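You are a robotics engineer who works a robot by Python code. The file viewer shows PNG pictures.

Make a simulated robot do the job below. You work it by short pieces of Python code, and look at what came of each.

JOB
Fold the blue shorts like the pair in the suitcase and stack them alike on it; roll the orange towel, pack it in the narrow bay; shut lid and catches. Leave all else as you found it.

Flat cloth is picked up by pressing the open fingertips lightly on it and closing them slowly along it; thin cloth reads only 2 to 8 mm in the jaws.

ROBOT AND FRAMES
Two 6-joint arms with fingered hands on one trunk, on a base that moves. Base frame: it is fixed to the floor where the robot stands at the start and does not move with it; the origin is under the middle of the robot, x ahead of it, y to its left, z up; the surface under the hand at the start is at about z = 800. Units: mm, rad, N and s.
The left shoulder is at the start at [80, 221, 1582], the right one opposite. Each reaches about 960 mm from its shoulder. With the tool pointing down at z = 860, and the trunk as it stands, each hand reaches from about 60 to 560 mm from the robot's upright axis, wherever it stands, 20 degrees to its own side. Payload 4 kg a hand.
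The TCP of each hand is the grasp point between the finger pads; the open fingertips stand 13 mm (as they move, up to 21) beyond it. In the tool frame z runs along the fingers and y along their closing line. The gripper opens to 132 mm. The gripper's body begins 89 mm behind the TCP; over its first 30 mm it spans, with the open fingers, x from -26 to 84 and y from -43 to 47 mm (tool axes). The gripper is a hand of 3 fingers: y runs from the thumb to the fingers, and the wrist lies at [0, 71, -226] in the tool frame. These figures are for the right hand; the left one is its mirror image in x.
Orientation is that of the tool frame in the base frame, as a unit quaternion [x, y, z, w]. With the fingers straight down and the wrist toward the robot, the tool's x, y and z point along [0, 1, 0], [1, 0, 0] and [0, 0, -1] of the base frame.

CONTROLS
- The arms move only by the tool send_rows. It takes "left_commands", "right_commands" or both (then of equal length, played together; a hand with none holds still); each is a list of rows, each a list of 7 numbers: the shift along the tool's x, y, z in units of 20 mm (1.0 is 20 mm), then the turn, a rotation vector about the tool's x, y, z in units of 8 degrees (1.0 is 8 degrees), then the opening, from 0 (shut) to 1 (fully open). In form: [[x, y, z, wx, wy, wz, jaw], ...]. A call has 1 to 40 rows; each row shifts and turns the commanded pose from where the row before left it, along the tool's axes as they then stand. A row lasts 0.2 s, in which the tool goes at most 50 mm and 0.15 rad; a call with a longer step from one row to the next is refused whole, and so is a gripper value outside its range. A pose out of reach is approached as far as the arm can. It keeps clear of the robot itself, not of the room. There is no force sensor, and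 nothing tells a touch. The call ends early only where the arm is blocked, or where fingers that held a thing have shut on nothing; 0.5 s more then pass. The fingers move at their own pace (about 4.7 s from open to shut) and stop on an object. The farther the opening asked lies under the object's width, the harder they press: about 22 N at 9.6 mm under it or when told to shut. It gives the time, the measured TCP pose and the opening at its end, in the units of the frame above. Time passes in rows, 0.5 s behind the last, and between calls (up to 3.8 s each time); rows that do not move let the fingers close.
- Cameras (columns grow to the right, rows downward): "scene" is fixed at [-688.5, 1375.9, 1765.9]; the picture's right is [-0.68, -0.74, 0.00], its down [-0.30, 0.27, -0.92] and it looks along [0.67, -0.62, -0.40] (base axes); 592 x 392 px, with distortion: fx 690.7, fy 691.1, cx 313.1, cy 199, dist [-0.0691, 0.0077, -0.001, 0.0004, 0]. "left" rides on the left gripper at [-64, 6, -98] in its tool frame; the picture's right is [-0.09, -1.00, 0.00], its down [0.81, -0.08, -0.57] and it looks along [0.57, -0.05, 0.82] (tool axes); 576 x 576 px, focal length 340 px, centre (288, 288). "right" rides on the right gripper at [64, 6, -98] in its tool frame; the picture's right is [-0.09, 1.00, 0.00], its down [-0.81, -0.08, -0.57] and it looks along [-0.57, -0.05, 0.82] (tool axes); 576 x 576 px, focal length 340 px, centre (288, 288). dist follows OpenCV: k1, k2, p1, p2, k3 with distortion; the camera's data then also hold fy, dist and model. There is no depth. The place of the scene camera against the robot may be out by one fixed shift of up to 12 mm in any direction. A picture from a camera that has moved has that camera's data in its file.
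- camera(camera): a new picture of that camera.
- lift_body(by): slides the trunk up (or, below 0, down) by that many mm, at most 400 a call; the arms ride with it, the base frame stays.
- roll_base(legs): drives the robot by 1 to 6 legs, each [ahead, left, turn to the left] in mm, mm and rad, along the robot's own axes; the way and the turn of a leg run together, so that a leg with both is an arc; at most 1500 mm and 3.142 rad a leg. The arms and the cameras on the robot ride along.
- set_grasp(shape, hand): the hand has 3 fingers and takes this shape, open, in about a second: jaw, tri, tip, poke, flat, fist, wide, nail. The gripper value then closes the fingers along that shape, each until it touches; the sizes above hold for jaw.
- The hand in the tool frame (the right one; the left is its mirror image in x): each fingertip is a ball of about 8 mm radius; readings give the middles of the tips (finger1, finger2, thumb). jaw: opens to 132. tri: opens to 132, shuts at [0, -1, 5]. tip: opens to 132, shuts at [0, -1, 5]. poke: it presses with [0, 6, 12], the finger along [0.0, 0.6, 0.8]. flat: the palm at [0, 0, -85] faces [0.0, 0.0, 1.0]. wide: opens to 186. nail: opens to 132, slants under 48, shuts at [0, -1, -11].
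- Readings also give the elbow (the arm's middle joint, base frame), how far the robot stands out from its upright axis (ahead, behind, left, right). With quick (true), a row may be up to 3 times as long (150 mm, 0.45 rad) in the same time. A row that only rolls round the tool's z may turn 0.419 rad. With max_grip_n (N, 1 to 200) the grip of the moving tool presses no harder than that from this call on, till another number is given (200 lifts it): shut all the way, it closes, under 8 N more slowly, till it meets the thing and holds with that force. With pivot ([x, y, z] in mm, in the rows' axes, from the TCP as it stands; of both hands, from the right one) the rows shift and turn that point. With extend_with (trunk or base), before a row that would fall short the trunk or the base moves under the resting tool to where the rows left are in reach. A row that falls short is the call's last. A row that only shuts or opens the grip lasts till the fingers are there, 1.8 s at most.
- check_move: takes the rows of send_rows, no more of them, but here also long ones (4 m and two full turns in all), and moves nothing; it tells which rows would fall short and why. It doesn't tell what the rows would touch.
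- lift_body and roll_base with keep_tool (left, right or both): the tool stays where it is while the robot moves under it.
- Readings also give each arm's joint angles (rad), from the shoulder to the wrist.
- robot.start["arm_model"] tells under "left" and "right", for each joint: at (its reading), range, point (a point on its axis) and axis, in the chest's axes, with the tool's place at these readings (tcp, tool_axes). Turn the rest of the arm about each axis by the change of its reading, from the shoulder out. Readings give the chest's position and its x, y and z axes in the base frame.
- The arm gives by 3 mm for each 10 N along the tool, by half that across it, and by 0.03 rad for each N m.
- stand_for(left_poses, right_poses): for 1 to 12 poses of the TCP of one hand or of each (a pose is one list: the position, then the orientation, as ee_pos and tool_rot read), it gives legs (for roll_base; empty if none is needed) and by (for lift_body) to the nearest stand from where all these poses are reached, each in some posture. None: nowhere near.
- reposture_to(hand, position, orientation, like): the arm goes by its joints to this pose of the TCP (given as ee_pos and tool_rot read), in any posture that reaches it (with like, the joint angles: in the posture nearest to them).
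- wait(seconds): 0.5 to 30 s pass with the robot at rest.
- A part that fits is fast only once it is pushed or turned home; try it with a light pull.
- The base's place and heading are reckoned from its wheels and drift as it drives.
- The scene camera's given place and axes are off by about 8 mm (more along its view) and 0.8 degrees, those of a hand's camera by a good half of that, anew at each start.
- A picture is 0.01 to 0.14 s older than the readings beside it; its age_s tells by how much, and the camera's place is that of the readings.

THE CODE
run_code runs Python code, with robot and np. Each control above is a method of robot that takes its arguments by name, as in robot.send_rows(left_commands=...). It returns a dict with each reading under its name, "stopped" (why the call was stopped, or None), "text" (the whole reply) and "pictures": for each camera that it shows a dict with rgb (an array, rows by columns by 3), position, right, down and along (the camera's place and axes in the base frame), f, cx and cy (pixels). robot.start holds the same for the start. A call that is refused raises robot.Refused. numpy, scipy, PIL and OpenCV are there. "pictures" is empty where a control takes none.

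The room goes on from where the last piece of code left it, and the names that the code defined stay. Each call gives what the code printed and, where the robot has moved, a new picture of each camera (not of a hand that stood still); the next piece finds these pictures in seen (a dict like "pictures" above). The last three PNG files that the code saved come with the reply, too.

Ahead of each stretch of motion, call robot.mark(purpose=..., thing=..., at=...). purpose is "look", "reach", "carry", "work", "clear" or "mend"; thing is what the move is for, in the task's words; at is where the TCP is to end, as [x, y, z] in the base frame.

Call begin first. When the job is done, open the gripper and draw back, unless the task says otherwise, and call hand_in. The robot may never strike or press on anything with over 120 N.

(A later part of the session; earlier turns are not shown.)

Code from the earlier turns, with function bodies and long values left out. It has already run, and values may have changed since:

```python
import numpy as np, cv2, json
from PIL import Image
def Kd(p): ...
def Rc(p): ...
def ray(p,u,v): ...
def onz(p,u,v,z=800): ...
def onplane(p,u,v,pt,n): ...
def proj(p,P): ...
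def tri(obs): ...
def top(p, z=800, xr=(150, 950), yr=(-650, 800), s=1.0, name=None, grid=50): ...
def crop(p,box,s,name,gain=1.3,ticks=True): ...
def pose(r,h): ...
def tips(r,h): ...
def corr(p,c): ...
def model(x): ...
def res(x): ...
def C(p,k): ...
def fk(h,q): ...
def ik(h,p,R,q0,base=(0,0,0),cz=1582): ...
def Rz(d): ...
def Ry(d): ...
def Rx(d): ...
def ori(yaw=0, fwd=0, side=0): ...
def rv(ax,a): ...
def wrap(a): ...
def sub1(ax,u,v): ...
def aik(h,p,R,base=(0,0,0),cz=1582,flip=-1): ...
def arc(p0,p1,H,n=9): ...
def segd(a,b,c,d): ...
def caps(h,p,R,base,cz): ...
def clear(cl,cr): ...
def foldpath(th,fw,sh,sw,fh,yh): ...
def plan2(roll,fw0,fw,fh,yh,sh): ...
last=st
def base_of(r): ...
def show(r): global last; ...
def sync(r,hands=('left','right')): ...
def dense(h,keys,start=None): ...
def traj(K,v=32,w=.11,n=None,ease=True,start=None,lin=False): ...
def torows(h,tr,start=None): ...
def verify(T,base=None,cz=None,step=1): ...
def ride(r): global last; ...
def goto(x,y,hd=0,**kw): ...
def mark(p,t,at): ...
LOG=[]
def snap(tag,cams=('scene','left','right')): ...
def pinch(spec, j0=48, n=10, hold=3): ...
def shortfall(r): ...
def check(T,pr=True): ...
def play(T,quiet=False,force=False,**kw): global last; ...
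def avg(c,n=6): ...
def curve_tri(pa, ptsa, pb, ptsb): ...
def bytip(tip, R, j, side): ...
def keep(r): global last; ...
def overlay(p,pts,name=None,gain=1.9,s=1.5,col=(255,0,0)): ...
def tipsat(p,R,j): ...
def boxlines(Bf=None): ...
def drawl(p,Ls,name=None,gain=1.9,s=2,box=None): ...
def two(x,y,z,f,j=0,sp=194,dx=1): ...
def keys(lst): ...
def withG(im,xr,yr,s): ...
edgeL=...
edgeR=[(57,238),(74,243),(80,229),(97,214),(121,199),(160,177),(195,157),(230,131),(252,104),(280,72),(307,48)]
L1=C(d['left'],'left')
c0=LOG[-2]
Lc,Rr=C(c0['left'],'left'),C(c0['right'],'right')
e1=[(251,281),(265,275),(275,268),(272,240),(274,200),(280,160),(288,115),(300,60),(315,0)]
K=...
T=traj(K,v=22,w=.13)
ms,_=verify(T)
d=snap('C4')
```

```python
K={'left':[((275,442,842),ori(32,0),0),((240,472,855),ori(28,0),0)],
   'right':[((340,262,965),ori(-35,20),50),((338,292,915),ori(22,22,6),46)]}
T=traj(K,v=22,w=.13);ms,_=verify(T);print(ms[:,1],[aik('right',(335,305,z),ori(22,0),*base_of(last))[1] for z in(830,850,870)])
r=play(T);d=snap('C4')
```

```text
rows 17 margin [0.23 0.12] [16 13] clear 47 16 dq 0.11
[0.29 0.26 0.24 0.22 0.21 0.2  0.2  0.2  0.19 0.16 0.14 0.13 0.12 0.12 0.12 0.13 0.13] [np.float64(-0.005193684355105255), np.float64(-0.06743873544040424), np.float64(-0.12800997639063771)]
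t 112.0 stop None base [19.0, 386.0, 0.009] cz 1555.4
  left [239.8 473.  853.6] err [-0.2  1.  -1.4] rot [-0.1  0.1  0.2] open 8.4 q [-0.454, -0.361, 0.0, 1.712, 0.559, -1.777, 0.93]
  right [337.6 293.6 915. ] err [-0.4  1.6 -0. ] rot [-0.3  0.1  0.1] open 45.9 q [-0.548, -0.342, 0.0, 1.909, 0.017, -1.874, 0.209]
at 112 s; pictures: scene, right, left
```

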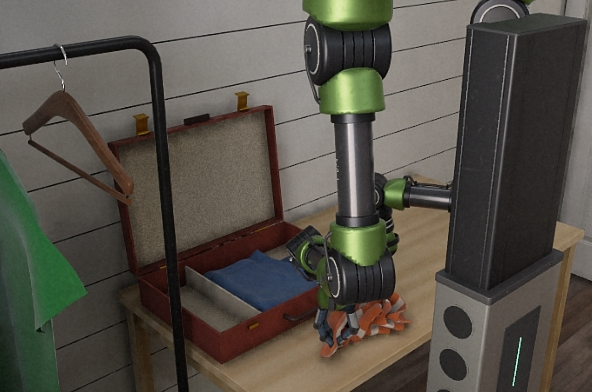

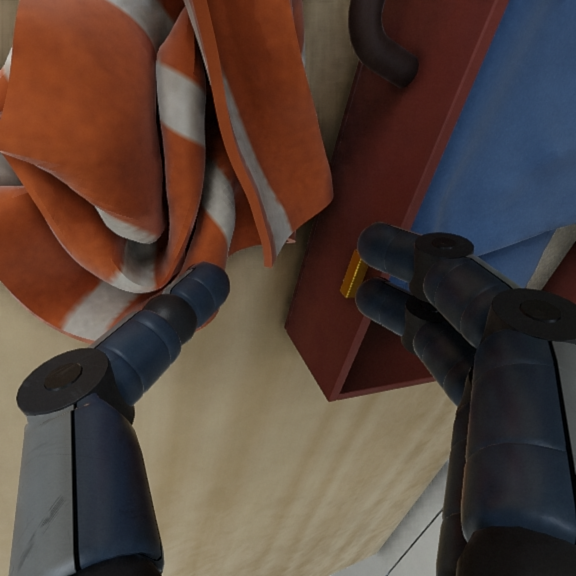

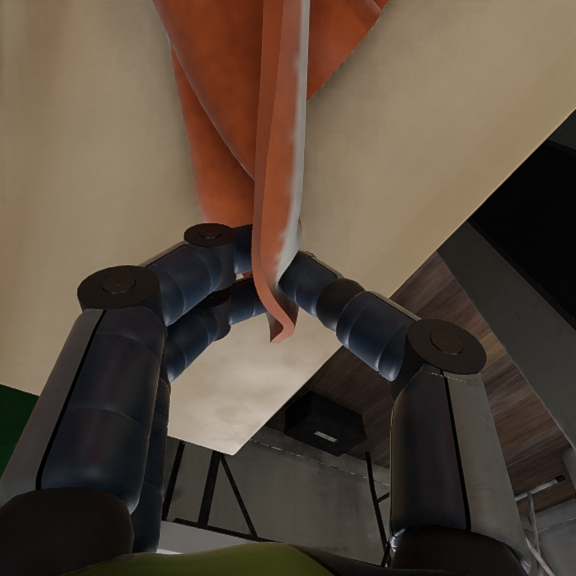

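```python
crop(avg('scene'),(305,270,420,370),12,'a.png',gain=1.5)
crop(d['right'],(130,0,400,330),4,'b.png',gain=1.7)
Rr=C(d['right'],'right');pl=pose(last,'left')[0]
for z in(840,850,860,870,880): 
    q=onz(Rr,268,265,z);print(z,q,np.linalg.norm(q-pl-[0,0,16]).round(),proj(C(d['scene'],'scene'),q),onz(Rr,186,2,z))
print(proj(C(d['scene'],'scene'),tips(last,'left')))
```

```text
840 [365.62 260.6  840.  ] 249.0 [[361.22 292.21]] [306.57 368.32 840.  ]
850 [360.6  265.96 850.  ] 241.0 [[361.31 290.34]] [305.14 367.12 850.  ]
860 [355.58 271.32 860.  ] 233.0 [[361.4  288.43]] [303.72 365.93 860.  ]
870 [350.56 276.69 870.  ] 225.0 [[361.5  286.51]] [302.29 364.73 870.  ]
880 [345.54 282.05 880.  ] 219.0 [[361.59 284.56]] [300.87 363.54 880.  ]
[[334.44 338.57]
 [330.48 344.13]
 [338.33 341.57]]
at 112 s; pictures: a.png, b.png
```

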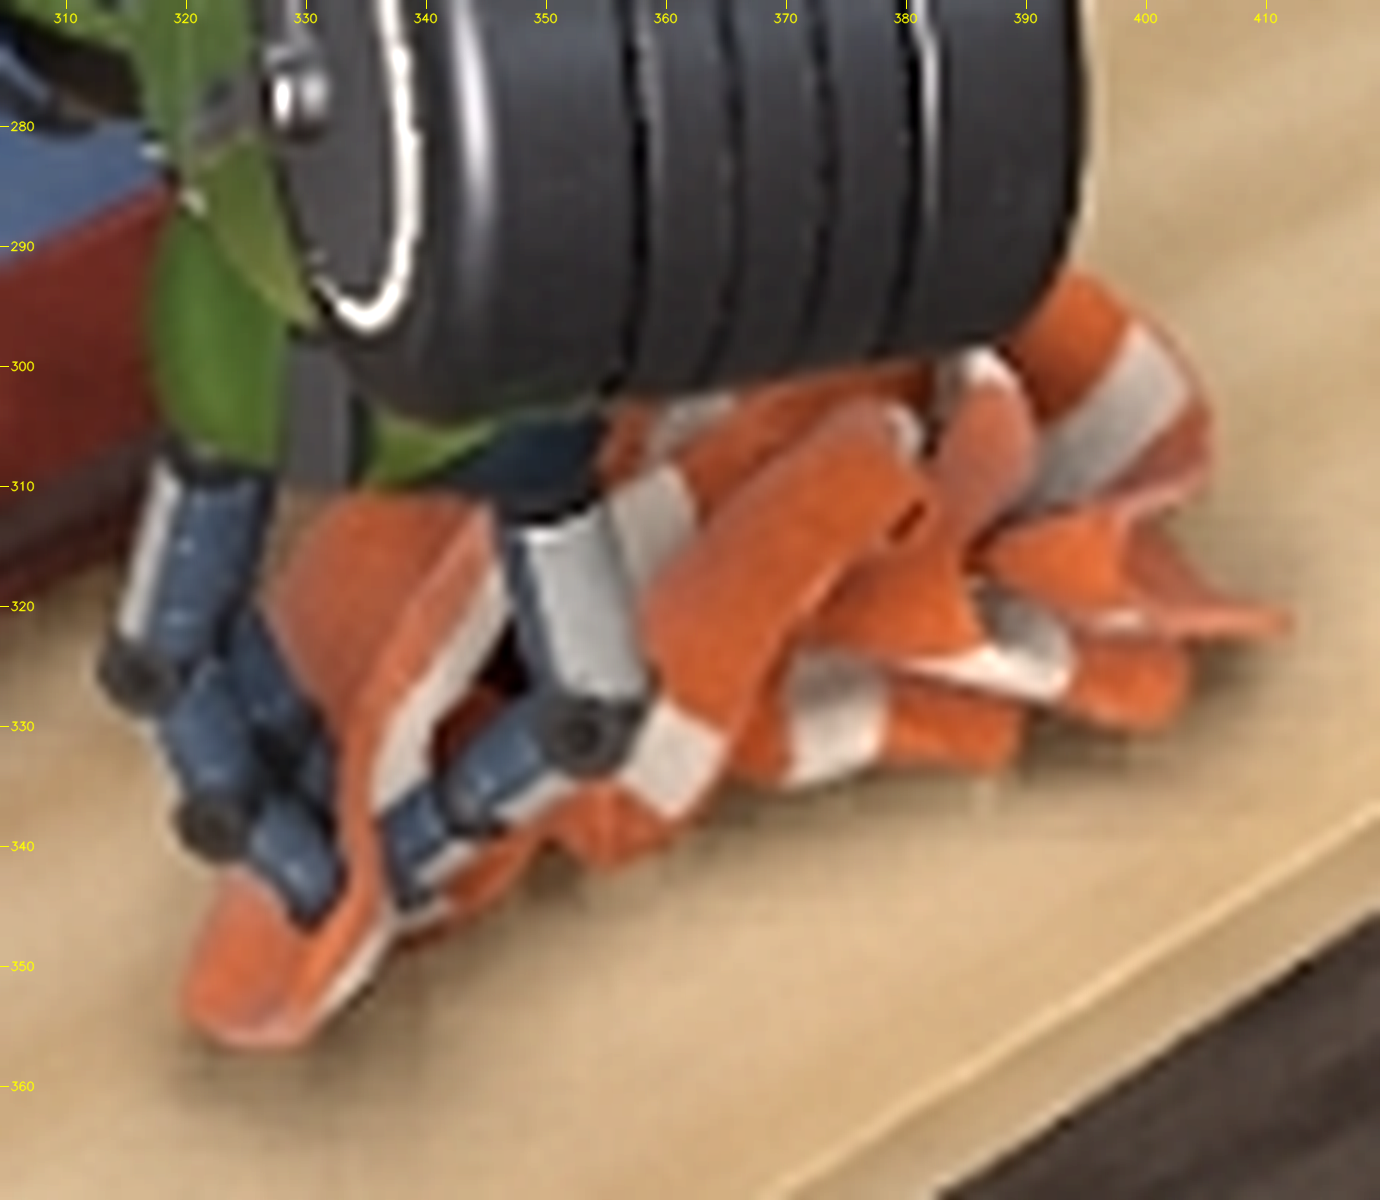

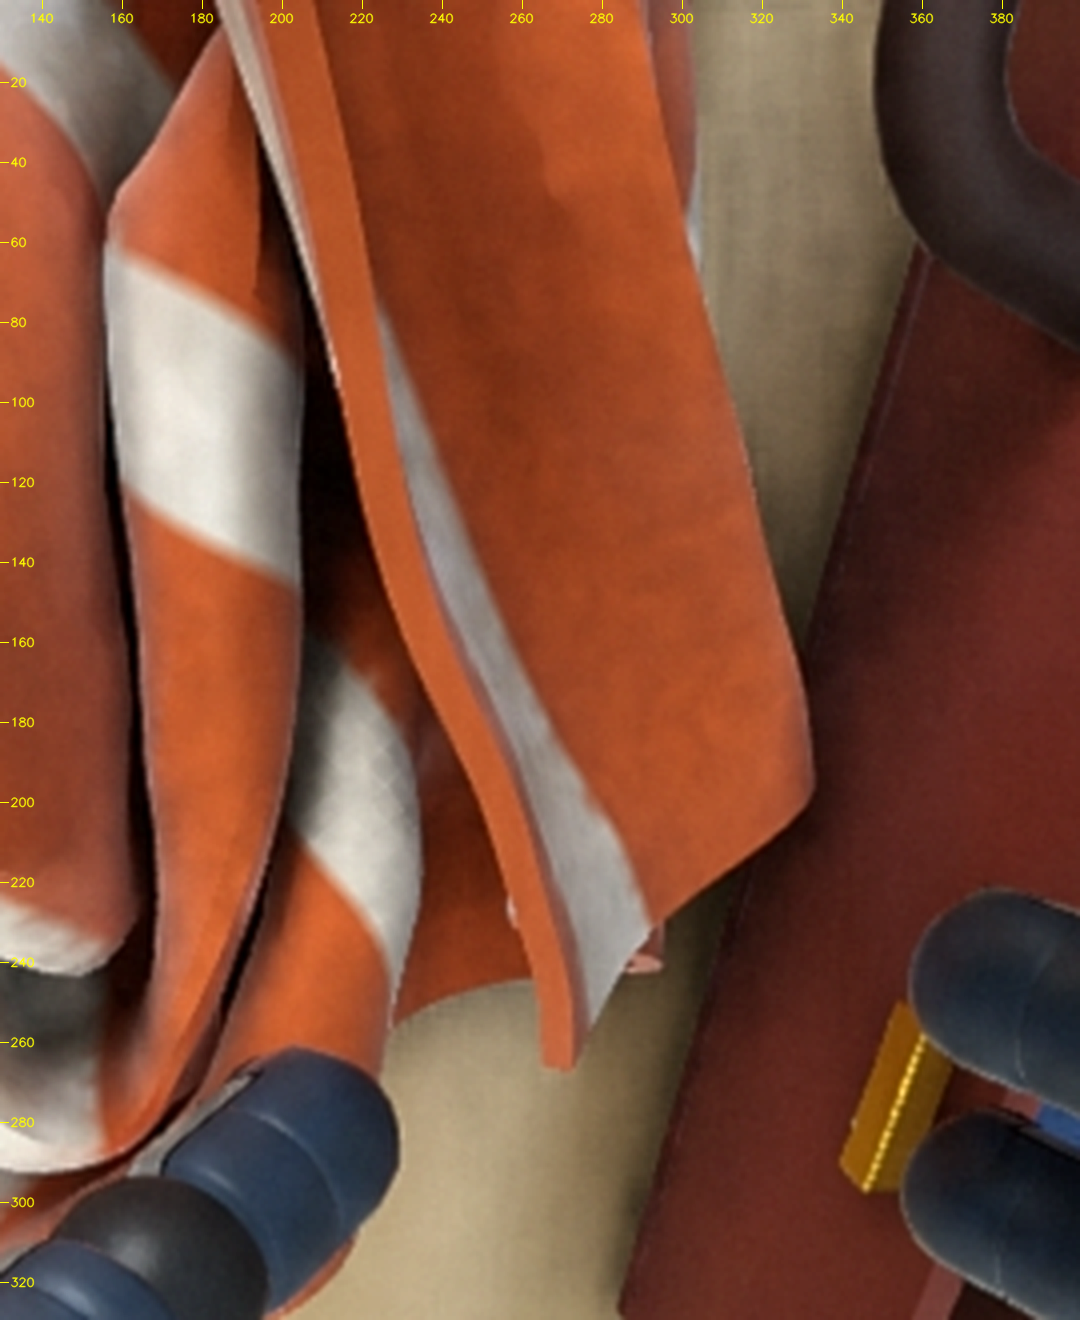

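```python
K={'right':[((332,304,893),ori(22,15,4),46)]}
T=traj(K,v=10,w=.05);ms,_=verify(T);r=play(T);d=snap('C5')
crop(d['right'],(130,0,420,400),3,'b.png',gain=1.7)
```

```text
rows 5 margin [0.23 0.05] [0 4] clear 25 4 dq 0.04
t 113.8 stop None base [19.0, 386.0, 0.009] cz 1555.4
  left [239.9 473.1 853.6] err [-0.1  1.1 -1.4] rot [-0.1  0.1  0.2] open 8.4 q [-0.454, -0.361, 0.0, 1.71, 0.559, -1.777, 0.93]
  right [331.5 305.3 893. ] err [-0.5  1.3  0. ] rot [-0.1 -0.3 -0.2] open 45.9 q [-0.567, -0.26, 0.0, 1.784, 0.056, -1.946, 0.227]
at 114 s; pictures: scene, right, b.png
```

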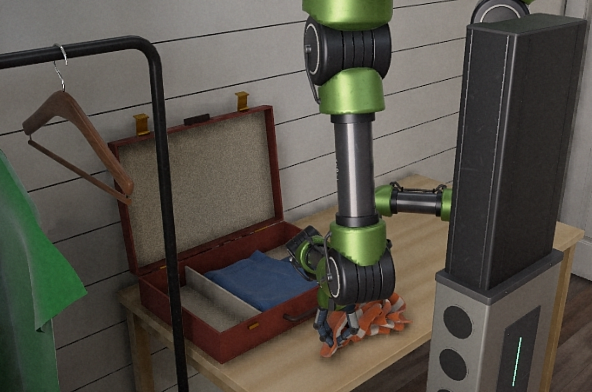

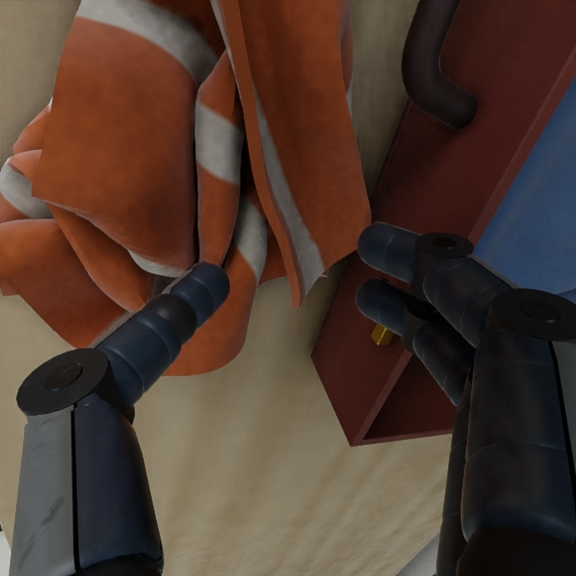

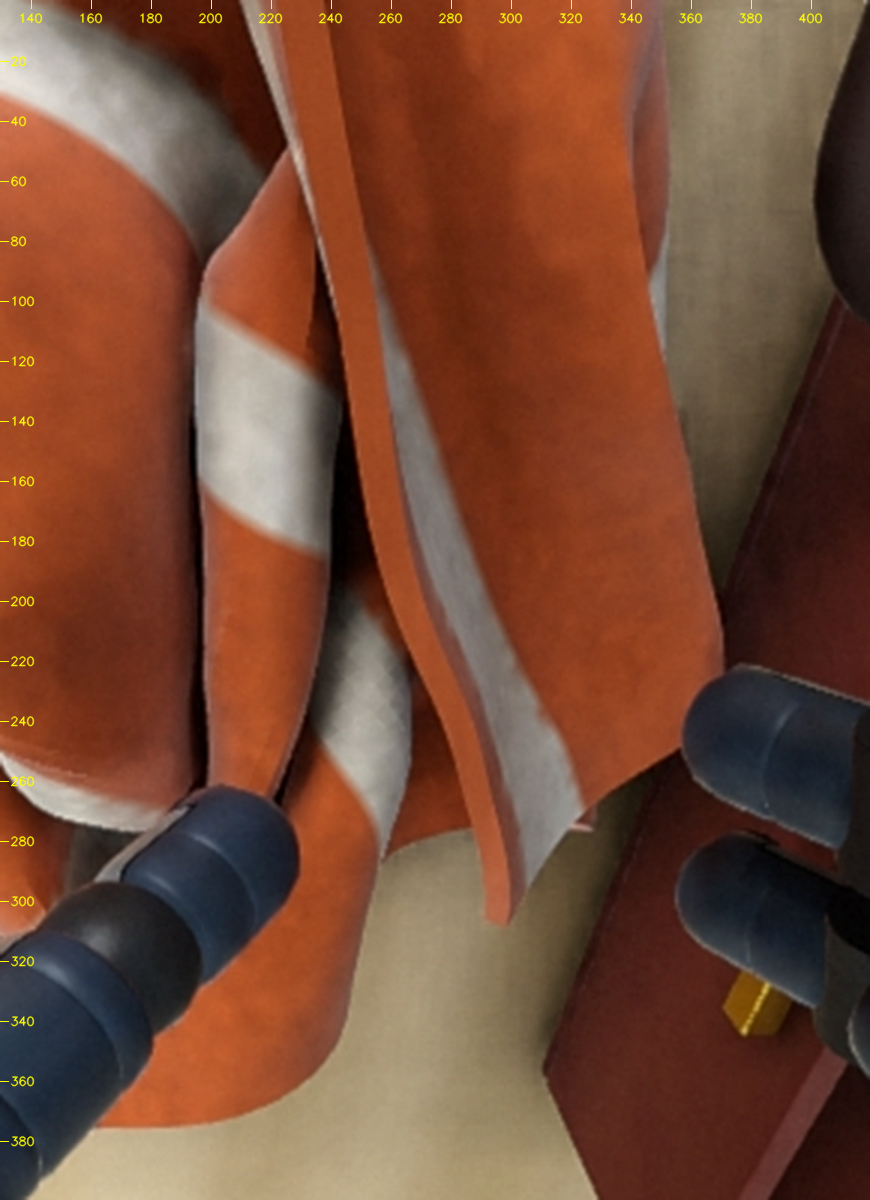

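```python
R4,R5=C(LOG[-2]['right'],'right'),C(d['right'],'right')
print('Q',tri([(R4,269,266.5),(R5,295,307)]),'stripe',tri([(R4,292,231),(R5,324,268)]),'case corner',tri([(R4,285,328),(R5,311,357)]))
for z in(860,870,880,890): print(z,[onz(R5,u,v,z).round() for u,v in((295,307),(280,245),(259,170),(246,90),(230,5))])
```

```text
Q (array([358.65, 267.01, 853.5 ]), [0.9, 0.9]) stripe (array([379.87, 279.74, 830.7 ]), [0.5, 0.5]) case corner (array([414.62, 180.17, 802.81]), [0.3, 0.3])
860 [array([354., 272., 860.]), array([337., 304., 860.]), array([321., 334., 860.]), array([311., 357., 860.]), array([302., 377., 860.])]
870 [array([349., 279., 870.]), array([333., 309., 870.]), array([318., 336., 870.]), array([309., 358., 870.]), array([301., 376., 870.])]
880 [array([344., 286., 880.]), array([329., 314., 880.]), array([316., 338., 880.]), array([307., 358., 880.]), array([300., 375., 880.])]
890 [array([338., 294., 890.]), array([325., 318., 890.]), array([313., 341., 890.]), array([305., 359., 890.]), array([298., 374., 890.])]
at 114 s; pictures: none, as the robot has not moved
```

```python
K={'right':[((337,306,875),ori(25,10,8),34),((339,306,857),ori(27,6,10),32)]}
T=traj(K,v=9,w=.05);ms,_=verify(T);r=play(T,quiet=True);d=snap('C6',('right',))
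T=pinch({'right':(0,0,0)},j0=32,n=7,hold=2);r=play(T);d=snap('C7')
Image.fromarray(np.hstack([crop(x['right'],(130,120,430,420),3,None,gain=1.7) for x in LOG[-2:]])).save('a.png')
```

```text
rows 6 margin [0.23 0.05] [0 2] clear 26 0 dq 0.06
t 119.3 stop None base [19.0, 386.0, 0.009] cz 1555.4
  left [240.1 473.  853.6] err [ 0.1  1.  -1.4] rot [-0.1  0.1  0.2] open 8.4 q [-0.454, -0.361, 0.0, 1.71, 0.559, -1.777, 0.932]
  right [338.8 307.7 857.3] err [-0.2  1.7  0.3] rot [-0.   0.  -0.2] open 6.3 q [-0.445, -0.164, 0.0, 1.585, 0.093, -1.948, -0.033]
at 119 s; pictures: scene, right, a.png
```

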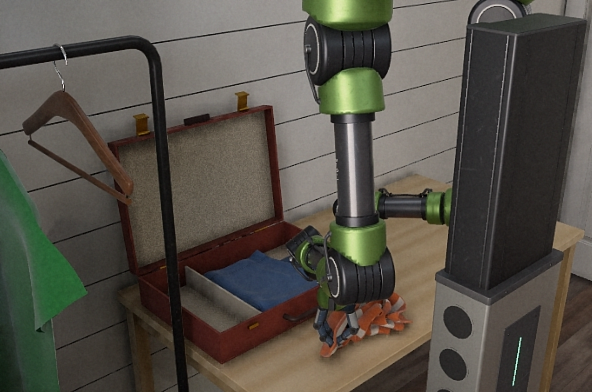

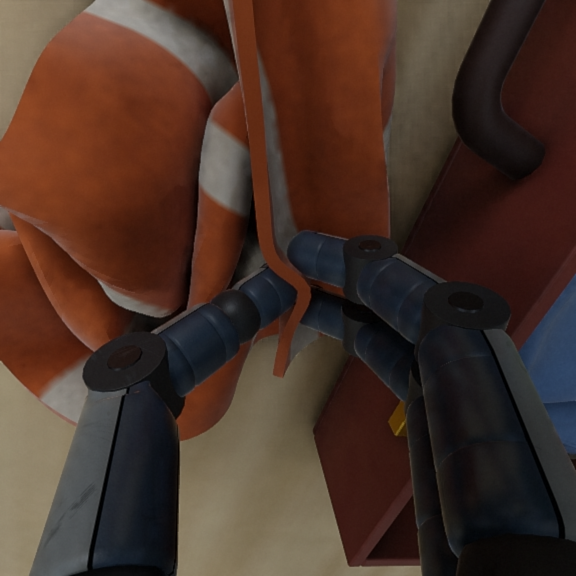

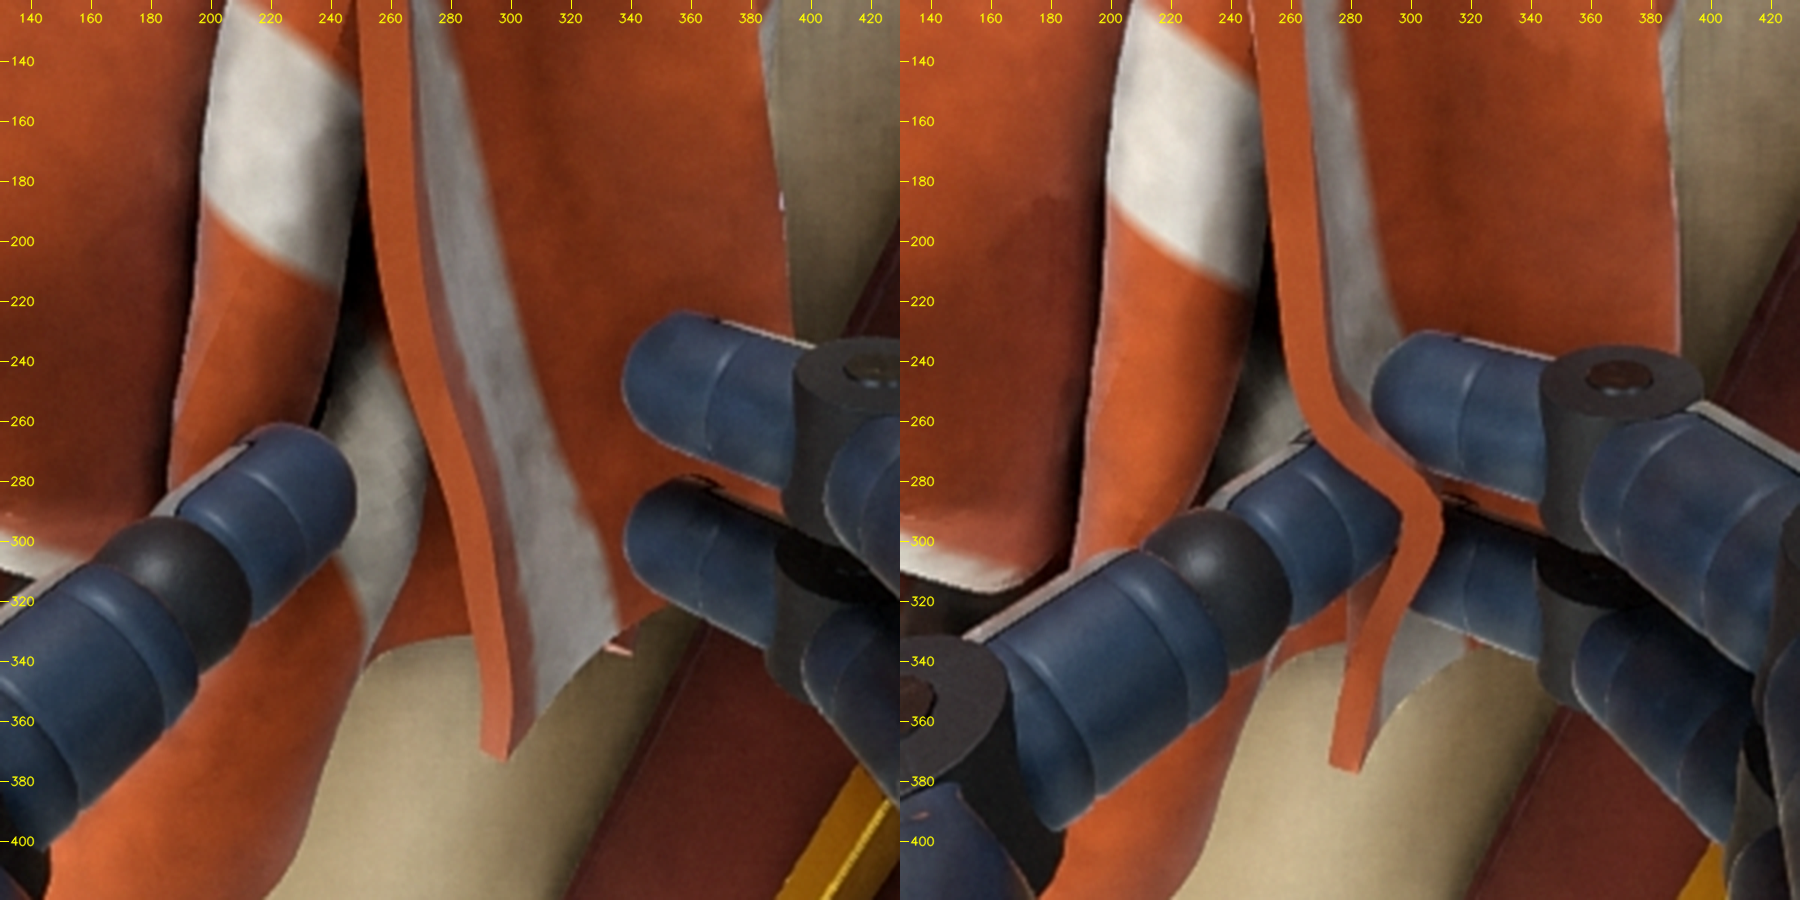

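```python
K={'left':[((258,480,900),ori(20,12),0),((300,484,970),ori(0,31),0)],
   'right':[((328,298,902),ori(20,17,6),0),((300,288,974),ori(0,31,0),0)]}
T=traj(K,v=18,w=.09);ms,_=verify(T);print([np.linalg.norm(a[0]-b[0]).round() for a,b in zip(T['left'],T['right'])])
mark('work','orange towel',(300,386,970))
r=play(T);d=snap('C8')
```

```text
rows 10 margin [0.22 0.06] [6 0] clear 24 9 dq 0.1
[np.float64(194.0), np.float64(195.0), np.float64(195.0), np.float64(195.0), np.float64(194.0), np.float64(194.0), np.float64(194.0), np.float64(195.0), np.float64(196.0), np.float64(196.0)]
t 122.0 stop None base [19.0, 386.0, 0.009] cz 1555.4
  left [300.  485.2 968.6] err [ 0.   1.2 -1.4] rot [-0.1  0.1  0.2] open 7.5 q [-0.684, -0.518, 0.0, 2.164, 0.103, -1.766, 0.693]
  right [299.1 290.2 974.4] err [-0.9  2.2  0.4] rot [-0.1 -0.1 -0.1] open 6.3 q [-0.714, -0.517, 0.0, 2.18, 0.105, -1.778, 0.74]
at 122 s; pictures: scene, right, left
```

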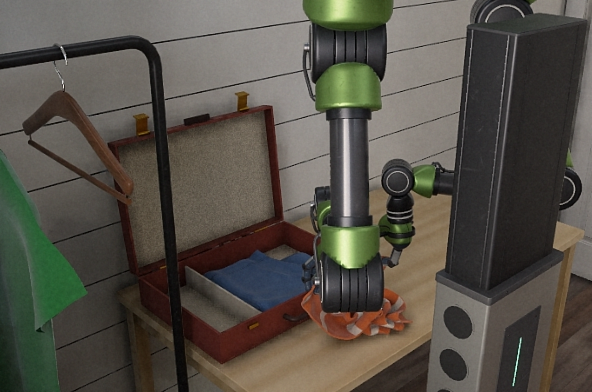

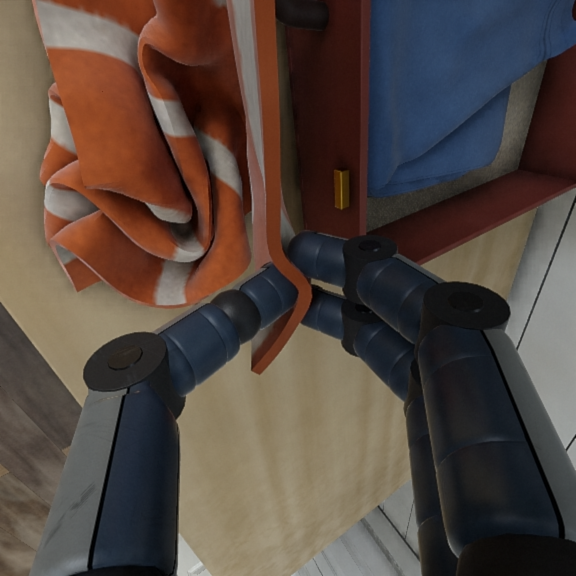

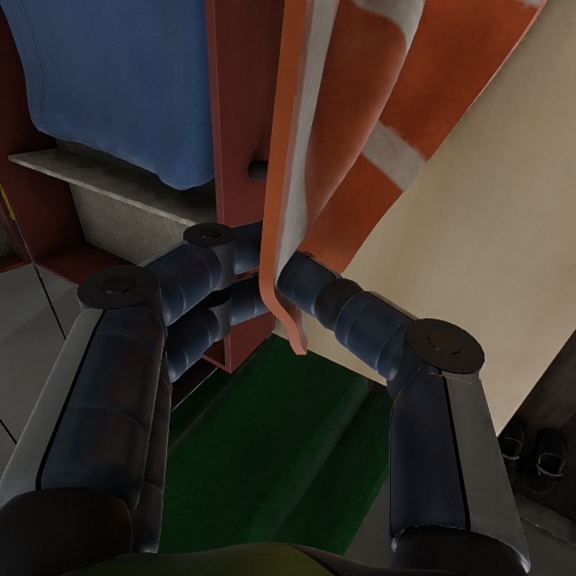

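```python
mark('work','orange towel',(116,-60,970))
b,_=base_of(last);Rb=rv([0,0,1],-b[2])
l1=Rb@[-165-b[0],-50,0];l2=Rb@[0,-60-(b[1]-50),0]
r=ride(robot.roll_base(legs=[[float(l1[0]),float(l1[1]),0.],[float(l2[0]),float(l2[1]),0.]]));d=snap('C9')
crop(d['scene'],(400,130,592,392),5,'a.png',gain=1.5)
```

```text
t 126.0 stop None base [-167.7, -59.6, 0.012] cz 1555.4
  left [115.2  46.3 968.4] err [ 2.2  7.1 -1.6] rot [-0.2  0.1  0.3] open 7.2 q [-0.686, -0.518, 0.0, 2.164, 0.103, -1.768, 0.696]
  right [ 115.2 -148.7  974.2] err [1.6 8.1 0.2] rot [-0. -0. -0.] open 6.3 q [-0.712, -0.518, 0.0, 2.178, 0.106, -1.777, 0.738]
at 126 s; pictures: scene, right, left, a.png
```

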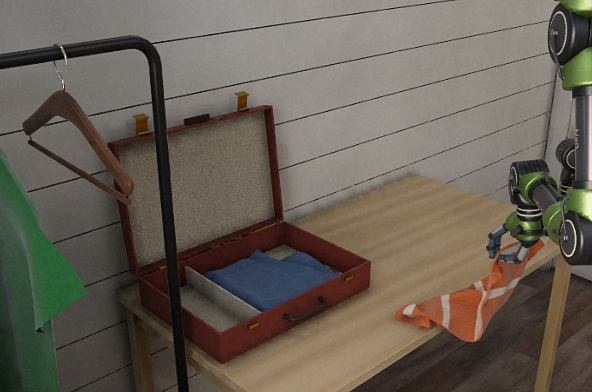

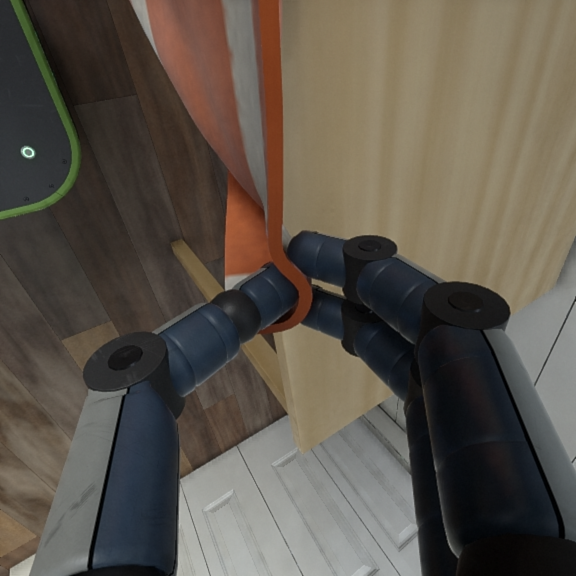

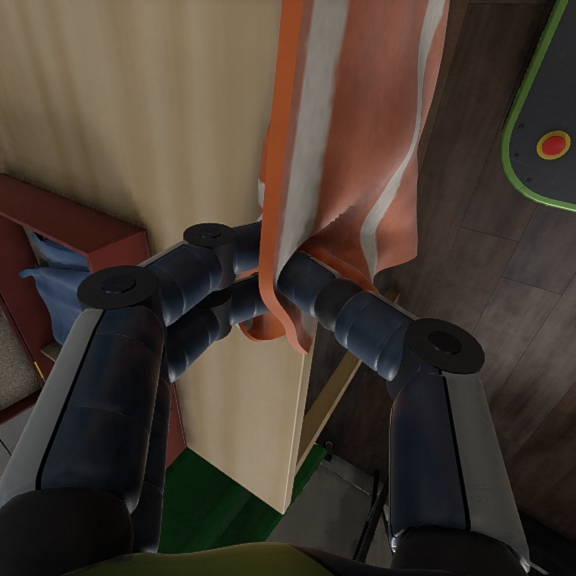

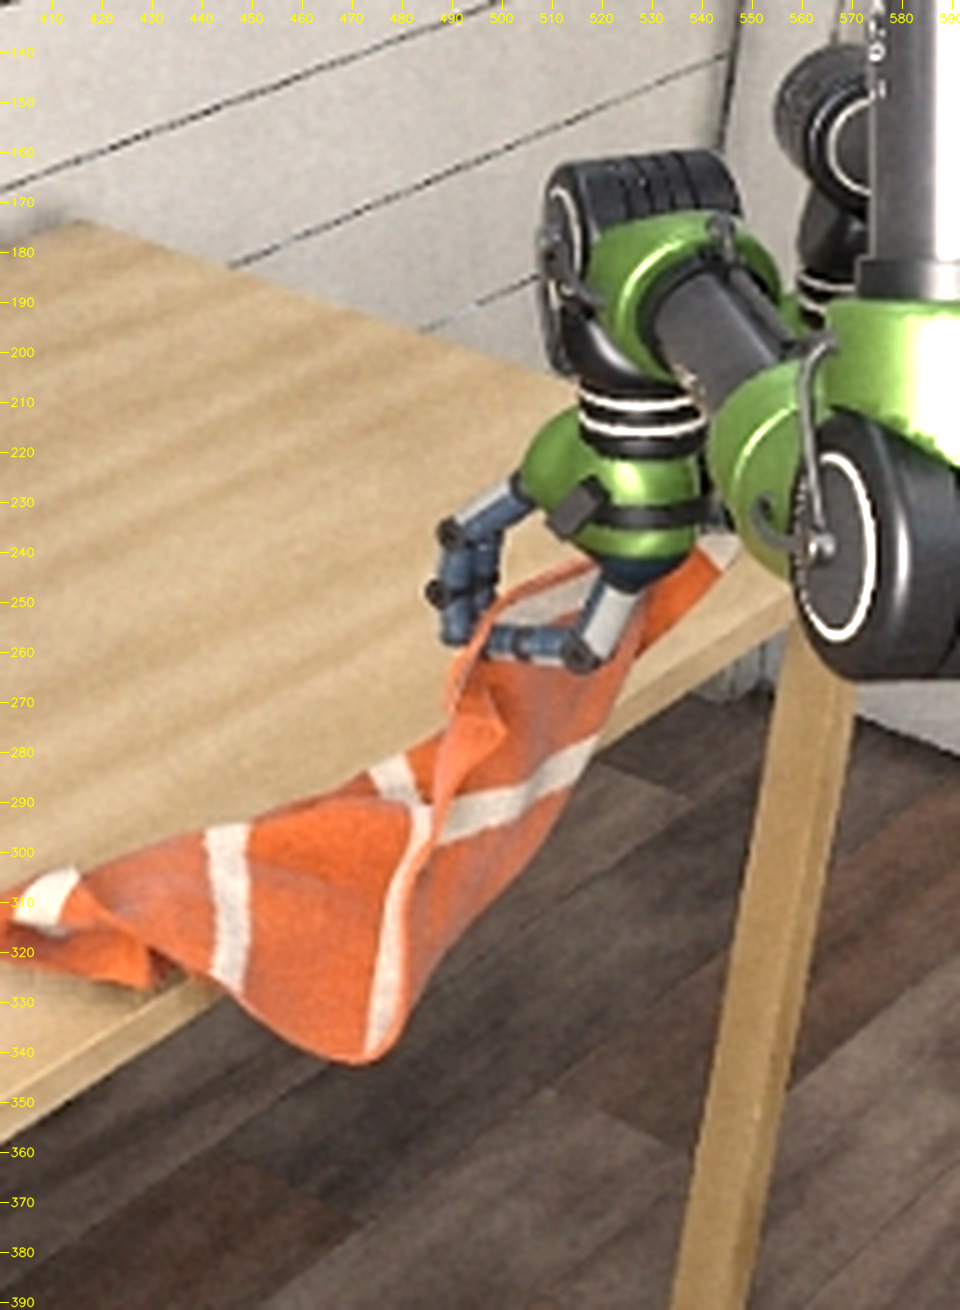

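```python
Ra=C(LOG[1]['right'],'right');print('cabinet',onz(Ra,250,478,0),'basket',onz(Ra,170,485,0))
mark('work','orange towel',(-70,-60,970))
r=goto(-350,-70,0.012);d=snap('C10')
crop(d['scene'],(400,130,592,392),5,'a.png',gain=1.5)
```

```text
cabinet [-1872.     480.39     0.  ] basket [-1914.52  1017.67     0.  ]
t 128.7 stop None base [-346.8, -71.1, 0.013] cz 1555.4
  left [-69.6  34.1 969. ] err [-3.4  6.1 -1. ] rot [-0.2 -0.   0.3] open 7.2 q [-0.686, -0.518, 0.0, 2.164, 0.103, -1.766, 0.696]
  right [ -69.3 -161.   974.6] err [-3.9  7.   0.6] rot [ 0.  -0.1 -0.1] open 6.3 q [-0.714, -0.518, 0.0, 2.18, 0.105, -1.777, 0.738]
at 129 s; pictures: scene, right, left, a.png
```

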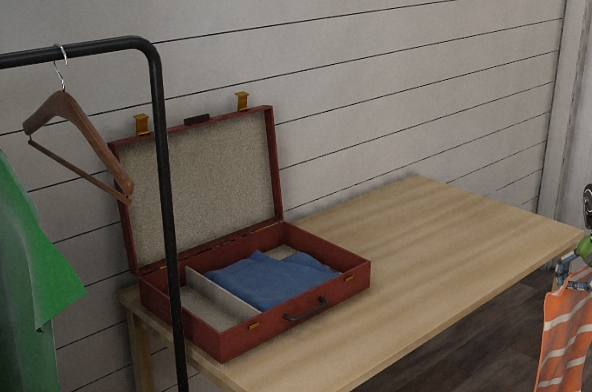

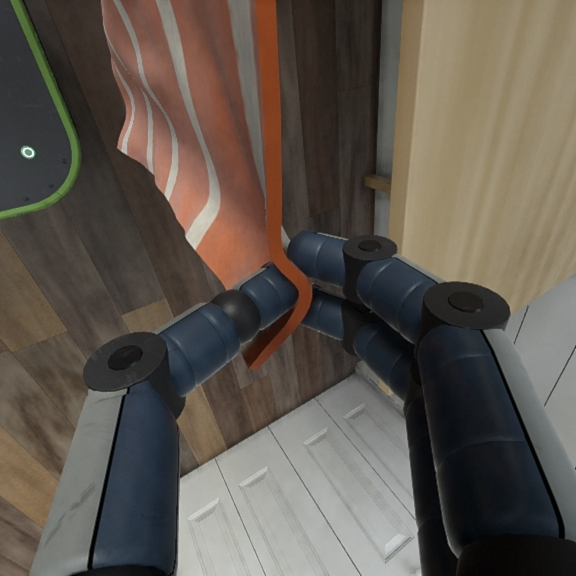

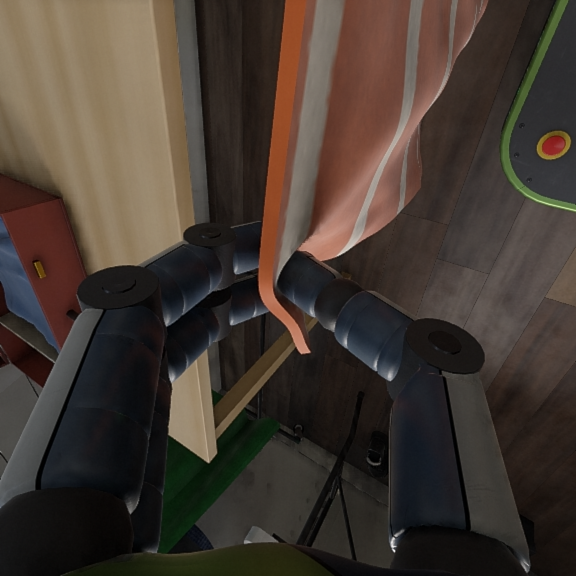

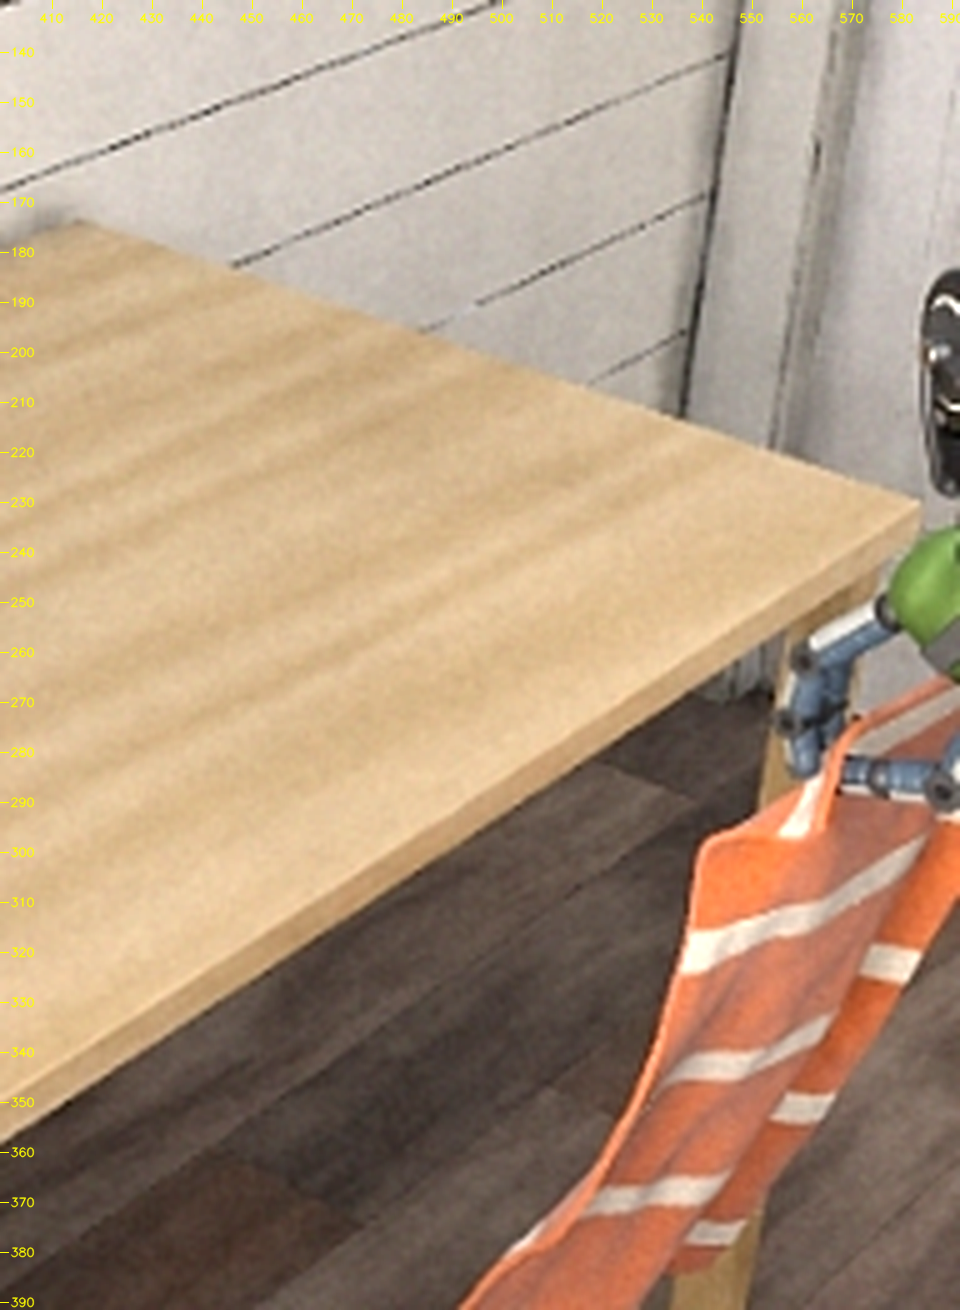

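```python
sync(last);d=snap('C11')
crop(d['scene'],(480,230,592,392),7,'a.png',gain=1.5)
Image.fromarray(np.hstack([crop(d['left'],(250,0,576,380),2,None,gain=1.9),crop(d['right'],(0,0,326,380),2,None,gain=1.6)])).save('b.png')
```

```text
at 133 s; pictures: a.png, b.png
```

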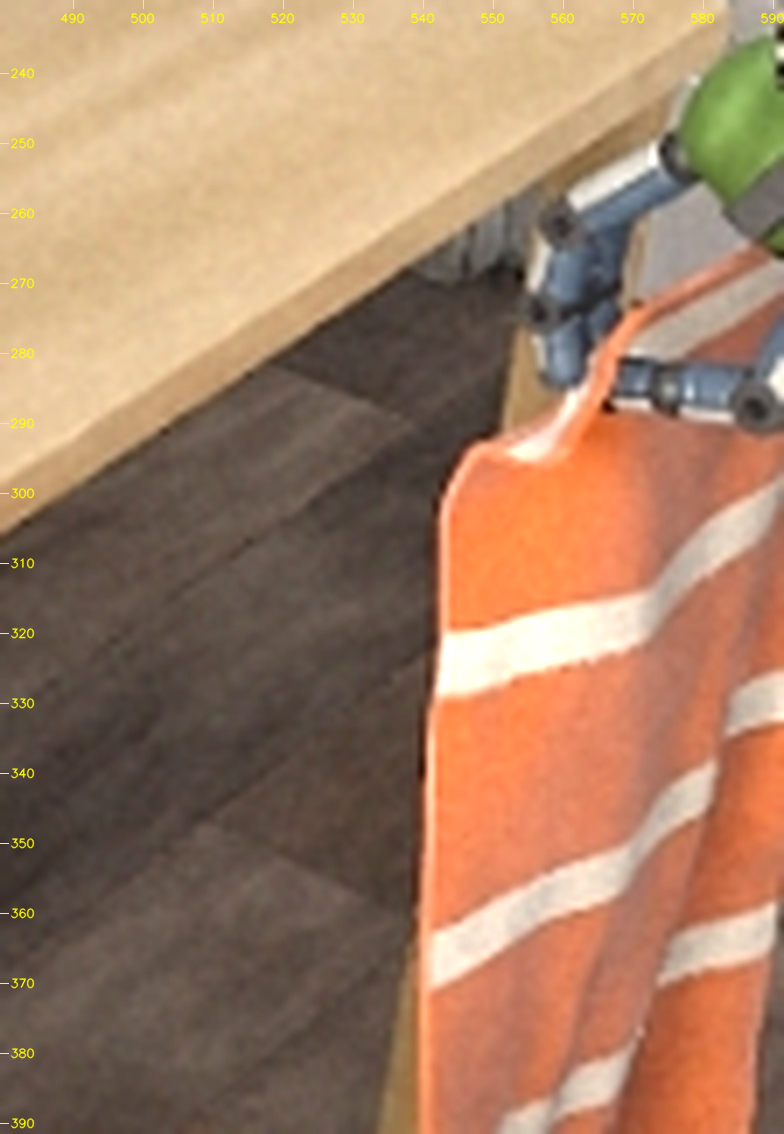

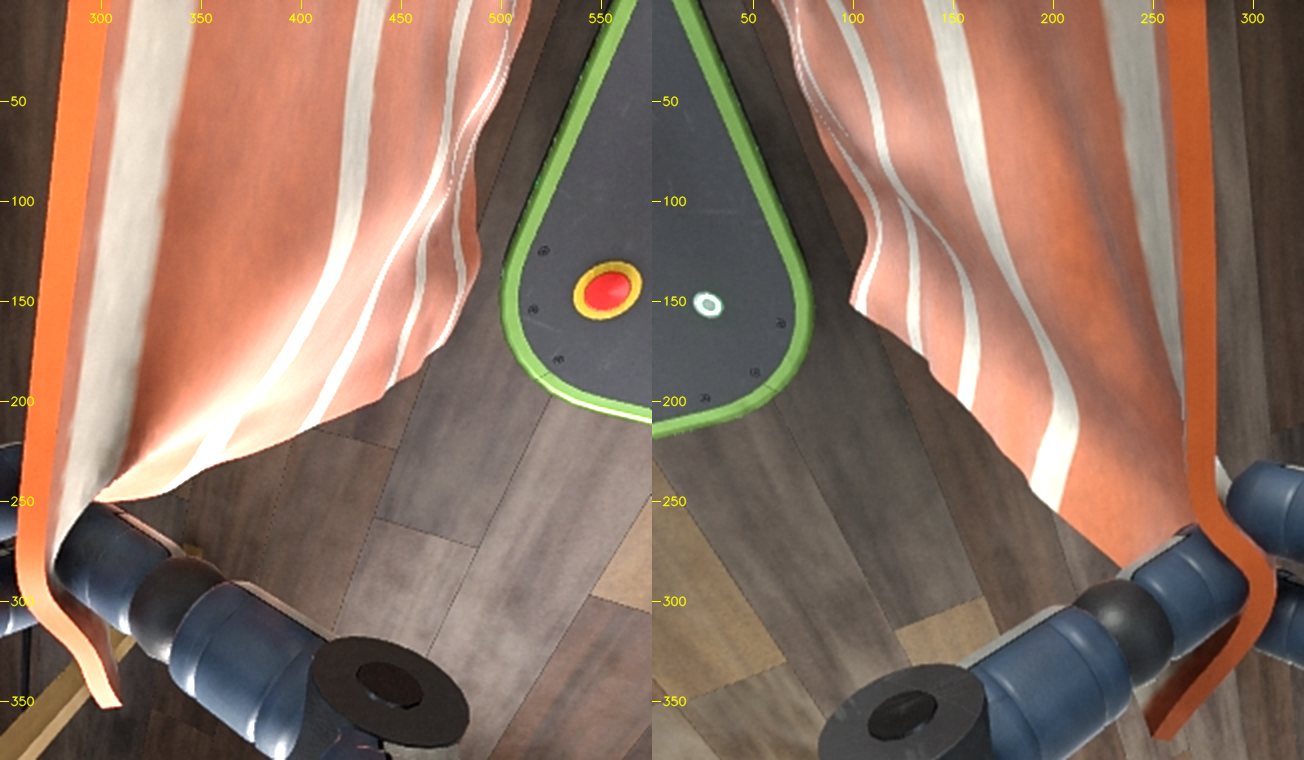

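```python
b5=[x for x in LOG if x['tag']=='B5'][0];S5=C(b5['scene'],'scene')
for y in(470,490,510):print(y,onplane(S5,435,275,(0,y,0),(0,1,0)),onplane(S5,428,385,(0,y,0),(0,1,0)),onplane(S5,452,200,(0,y-15,0),(0,1,0)))
a9=[x for x in LOG if x['tag']=='A9'][0];Ra=C(a9['right'],'right');c0=[x for x in LOG if x['tag']=='C0'][0]
for x in(-60,-40,-20,0):
    print(x,[ (onplane(C(c0['left'],'left'),u,v,(19+x,0,0),(1,0,0))-[19,386,0]).round() for u,v in((232,305),(347,308),(187,540),(395,540))])
for bx in(80,100,120):
  for cz in(1555,1520):
    print(bx,cz,[[float(np.round(aik('left',(x,30,z),ori(0,f),(bx,-68,0),cz)[1],2)) for f in fs] for x,z,fs in((640,815,(0,8)),(670,815,(0,8)),(760,835,(30,45,60)))])
```

```text
470 [ -14.2   470.   1131.42] [-22.4  470.   882.07] [ -25.29  455.   1282.76]
490 [ -28.79  490.   1145.16] [-36.81 490.   901.21] [ -39.41  475.   1293.07]
510 [ -43.38  510.   1158.91] [-51.23 510.   920.35] [ -53.53  495.   1303.37]
-60 [array([-60., 117., 554.]), array([ -60., -126.,  536.]), array([-60., 112., 962.]), array([ -60., -121.,  955.])]
-40 [array([-40., 114., 579.]), array([ -40., -118.,  561.]), array([-40., 108., 969.]), array([ -40., -113.,  962.])]
-20 [array([-20., 111., 603.]), array([ -20., -110.,  587.]), array([-20., 105., 975.]), array([ -20., -106.,  969.])]
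0 [array([  0., 107., 628.]), array([   0., -103.,  612.]), array([  0., 102., 981.]), array([  0., -99., 975.])]
80 1555 [[-0.44, -0.16], [-0.66, -0.38], [-0.26, 0.01, 0.07]]
80 1520 [[-0.21, 0.07], [-0.44, -0.15], [-0.04, 0.25, 0.34]]
100 1555 [[-0.3, -0.02], [-0.52, -0.23], [-0.12, 0.14, 0.2]]
100 1520 [[-0.07, 0.22], [-0.29, -0.0], [0.11, 0.39, 0.47]]
120 1555 [[-0.16, 0.11], [-0.37, -0.09], [0.03, 0.27, 0.32]]
120 1520 [[0.08, 0.2], [-0.14, 0.15], [0.26, 0.53, 0.59]]
at 133 s; pictures: none, as the robot has not moved
```

```python
def rel(x,y,z,R=None,b=None):
    b=b or base_of(last)[0];Rb=rv([0,0,1],b[2]);p=Rb@[x,y,0]+[b[0],b[1],z]
    return p if R is None else (p,Rb@R)
mark('work','orange towel',(740,-62,840))
r=ride(robot.lift_body(by=-35));sync(last)
K={'left':[(*rel(420,98,866,ori(0,24)),0)],'right':[(*rel(420,-98,872,ori(0,24)),0)]}
T=traj(K,v=28);verify(T);r=play(T)
b,_=base_of(last)
r=ride(robot.roll_base(legs=[[float(150-b[0]),0.,0.]]));sync(last);d=snap('C12')
```

```text
t 134.2 stop None base [-346.6, -71.1, 0.013] cz 1520.5
  left [-68.1  34.3 934.4] err [1.3 0.2 0.3] rot [-0.1  0.1 -0. ] open 7.2 q [-0.686, -0.518, 0.0, 2.166, 0.103, -1.768, 0.695]
  right [ -67.2 -160.4  940.1] err [1.9 0.6 0.4] rot [0. 0. 0.] open 6.3 q [-0.714, -0.517, 0.0, 2.18, 0.105, -1.78, 0.738]
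rows 8 margin [0.18 0.16] [5 5] clear 23 0 dq 0.08
t 136.4 stop None base [-346.6, -71.1, 0.013] cz 1520.5
  left [ 72.3  31.7 865.1] err [ 0.2 -0.7 -0.9] rot [ 0. -0.  0.] open 7.2 q [-0.382, -0.108, 0.0, 1.663, 0.105, -1.813, 0.393]
  right [  74.2 -163.8  870.9] err [-0.4 -0.2 -1.1] rot [ 0.1 -0.   0.2] open 6.0 q [-0.365, -0.119, 0.0, 1.691, 0.101, -1.831, 0.375]
t 139.6 stop None base [144.0, -60.2, 0.015] cz 1520.5
  left [570.   42.4 864.5] err [ 7.5 -1.7 -1.5] rot [0.1 0.1 0.1] open 7.2 q [-0.38, -0.11, 0.0, 1.667, 0.105, -1.813, 0.393]
  right [ 572.  -153.4  870.4] err [ 6.6 -1.5 -1.6] rot [ 0.1 -0.   0.2] open 6.0 q [-0.367, -0.122, 0.0, 1.696, 0.101, -1.831, 0.377]
at 140 s; pictures: scene, right, left
```

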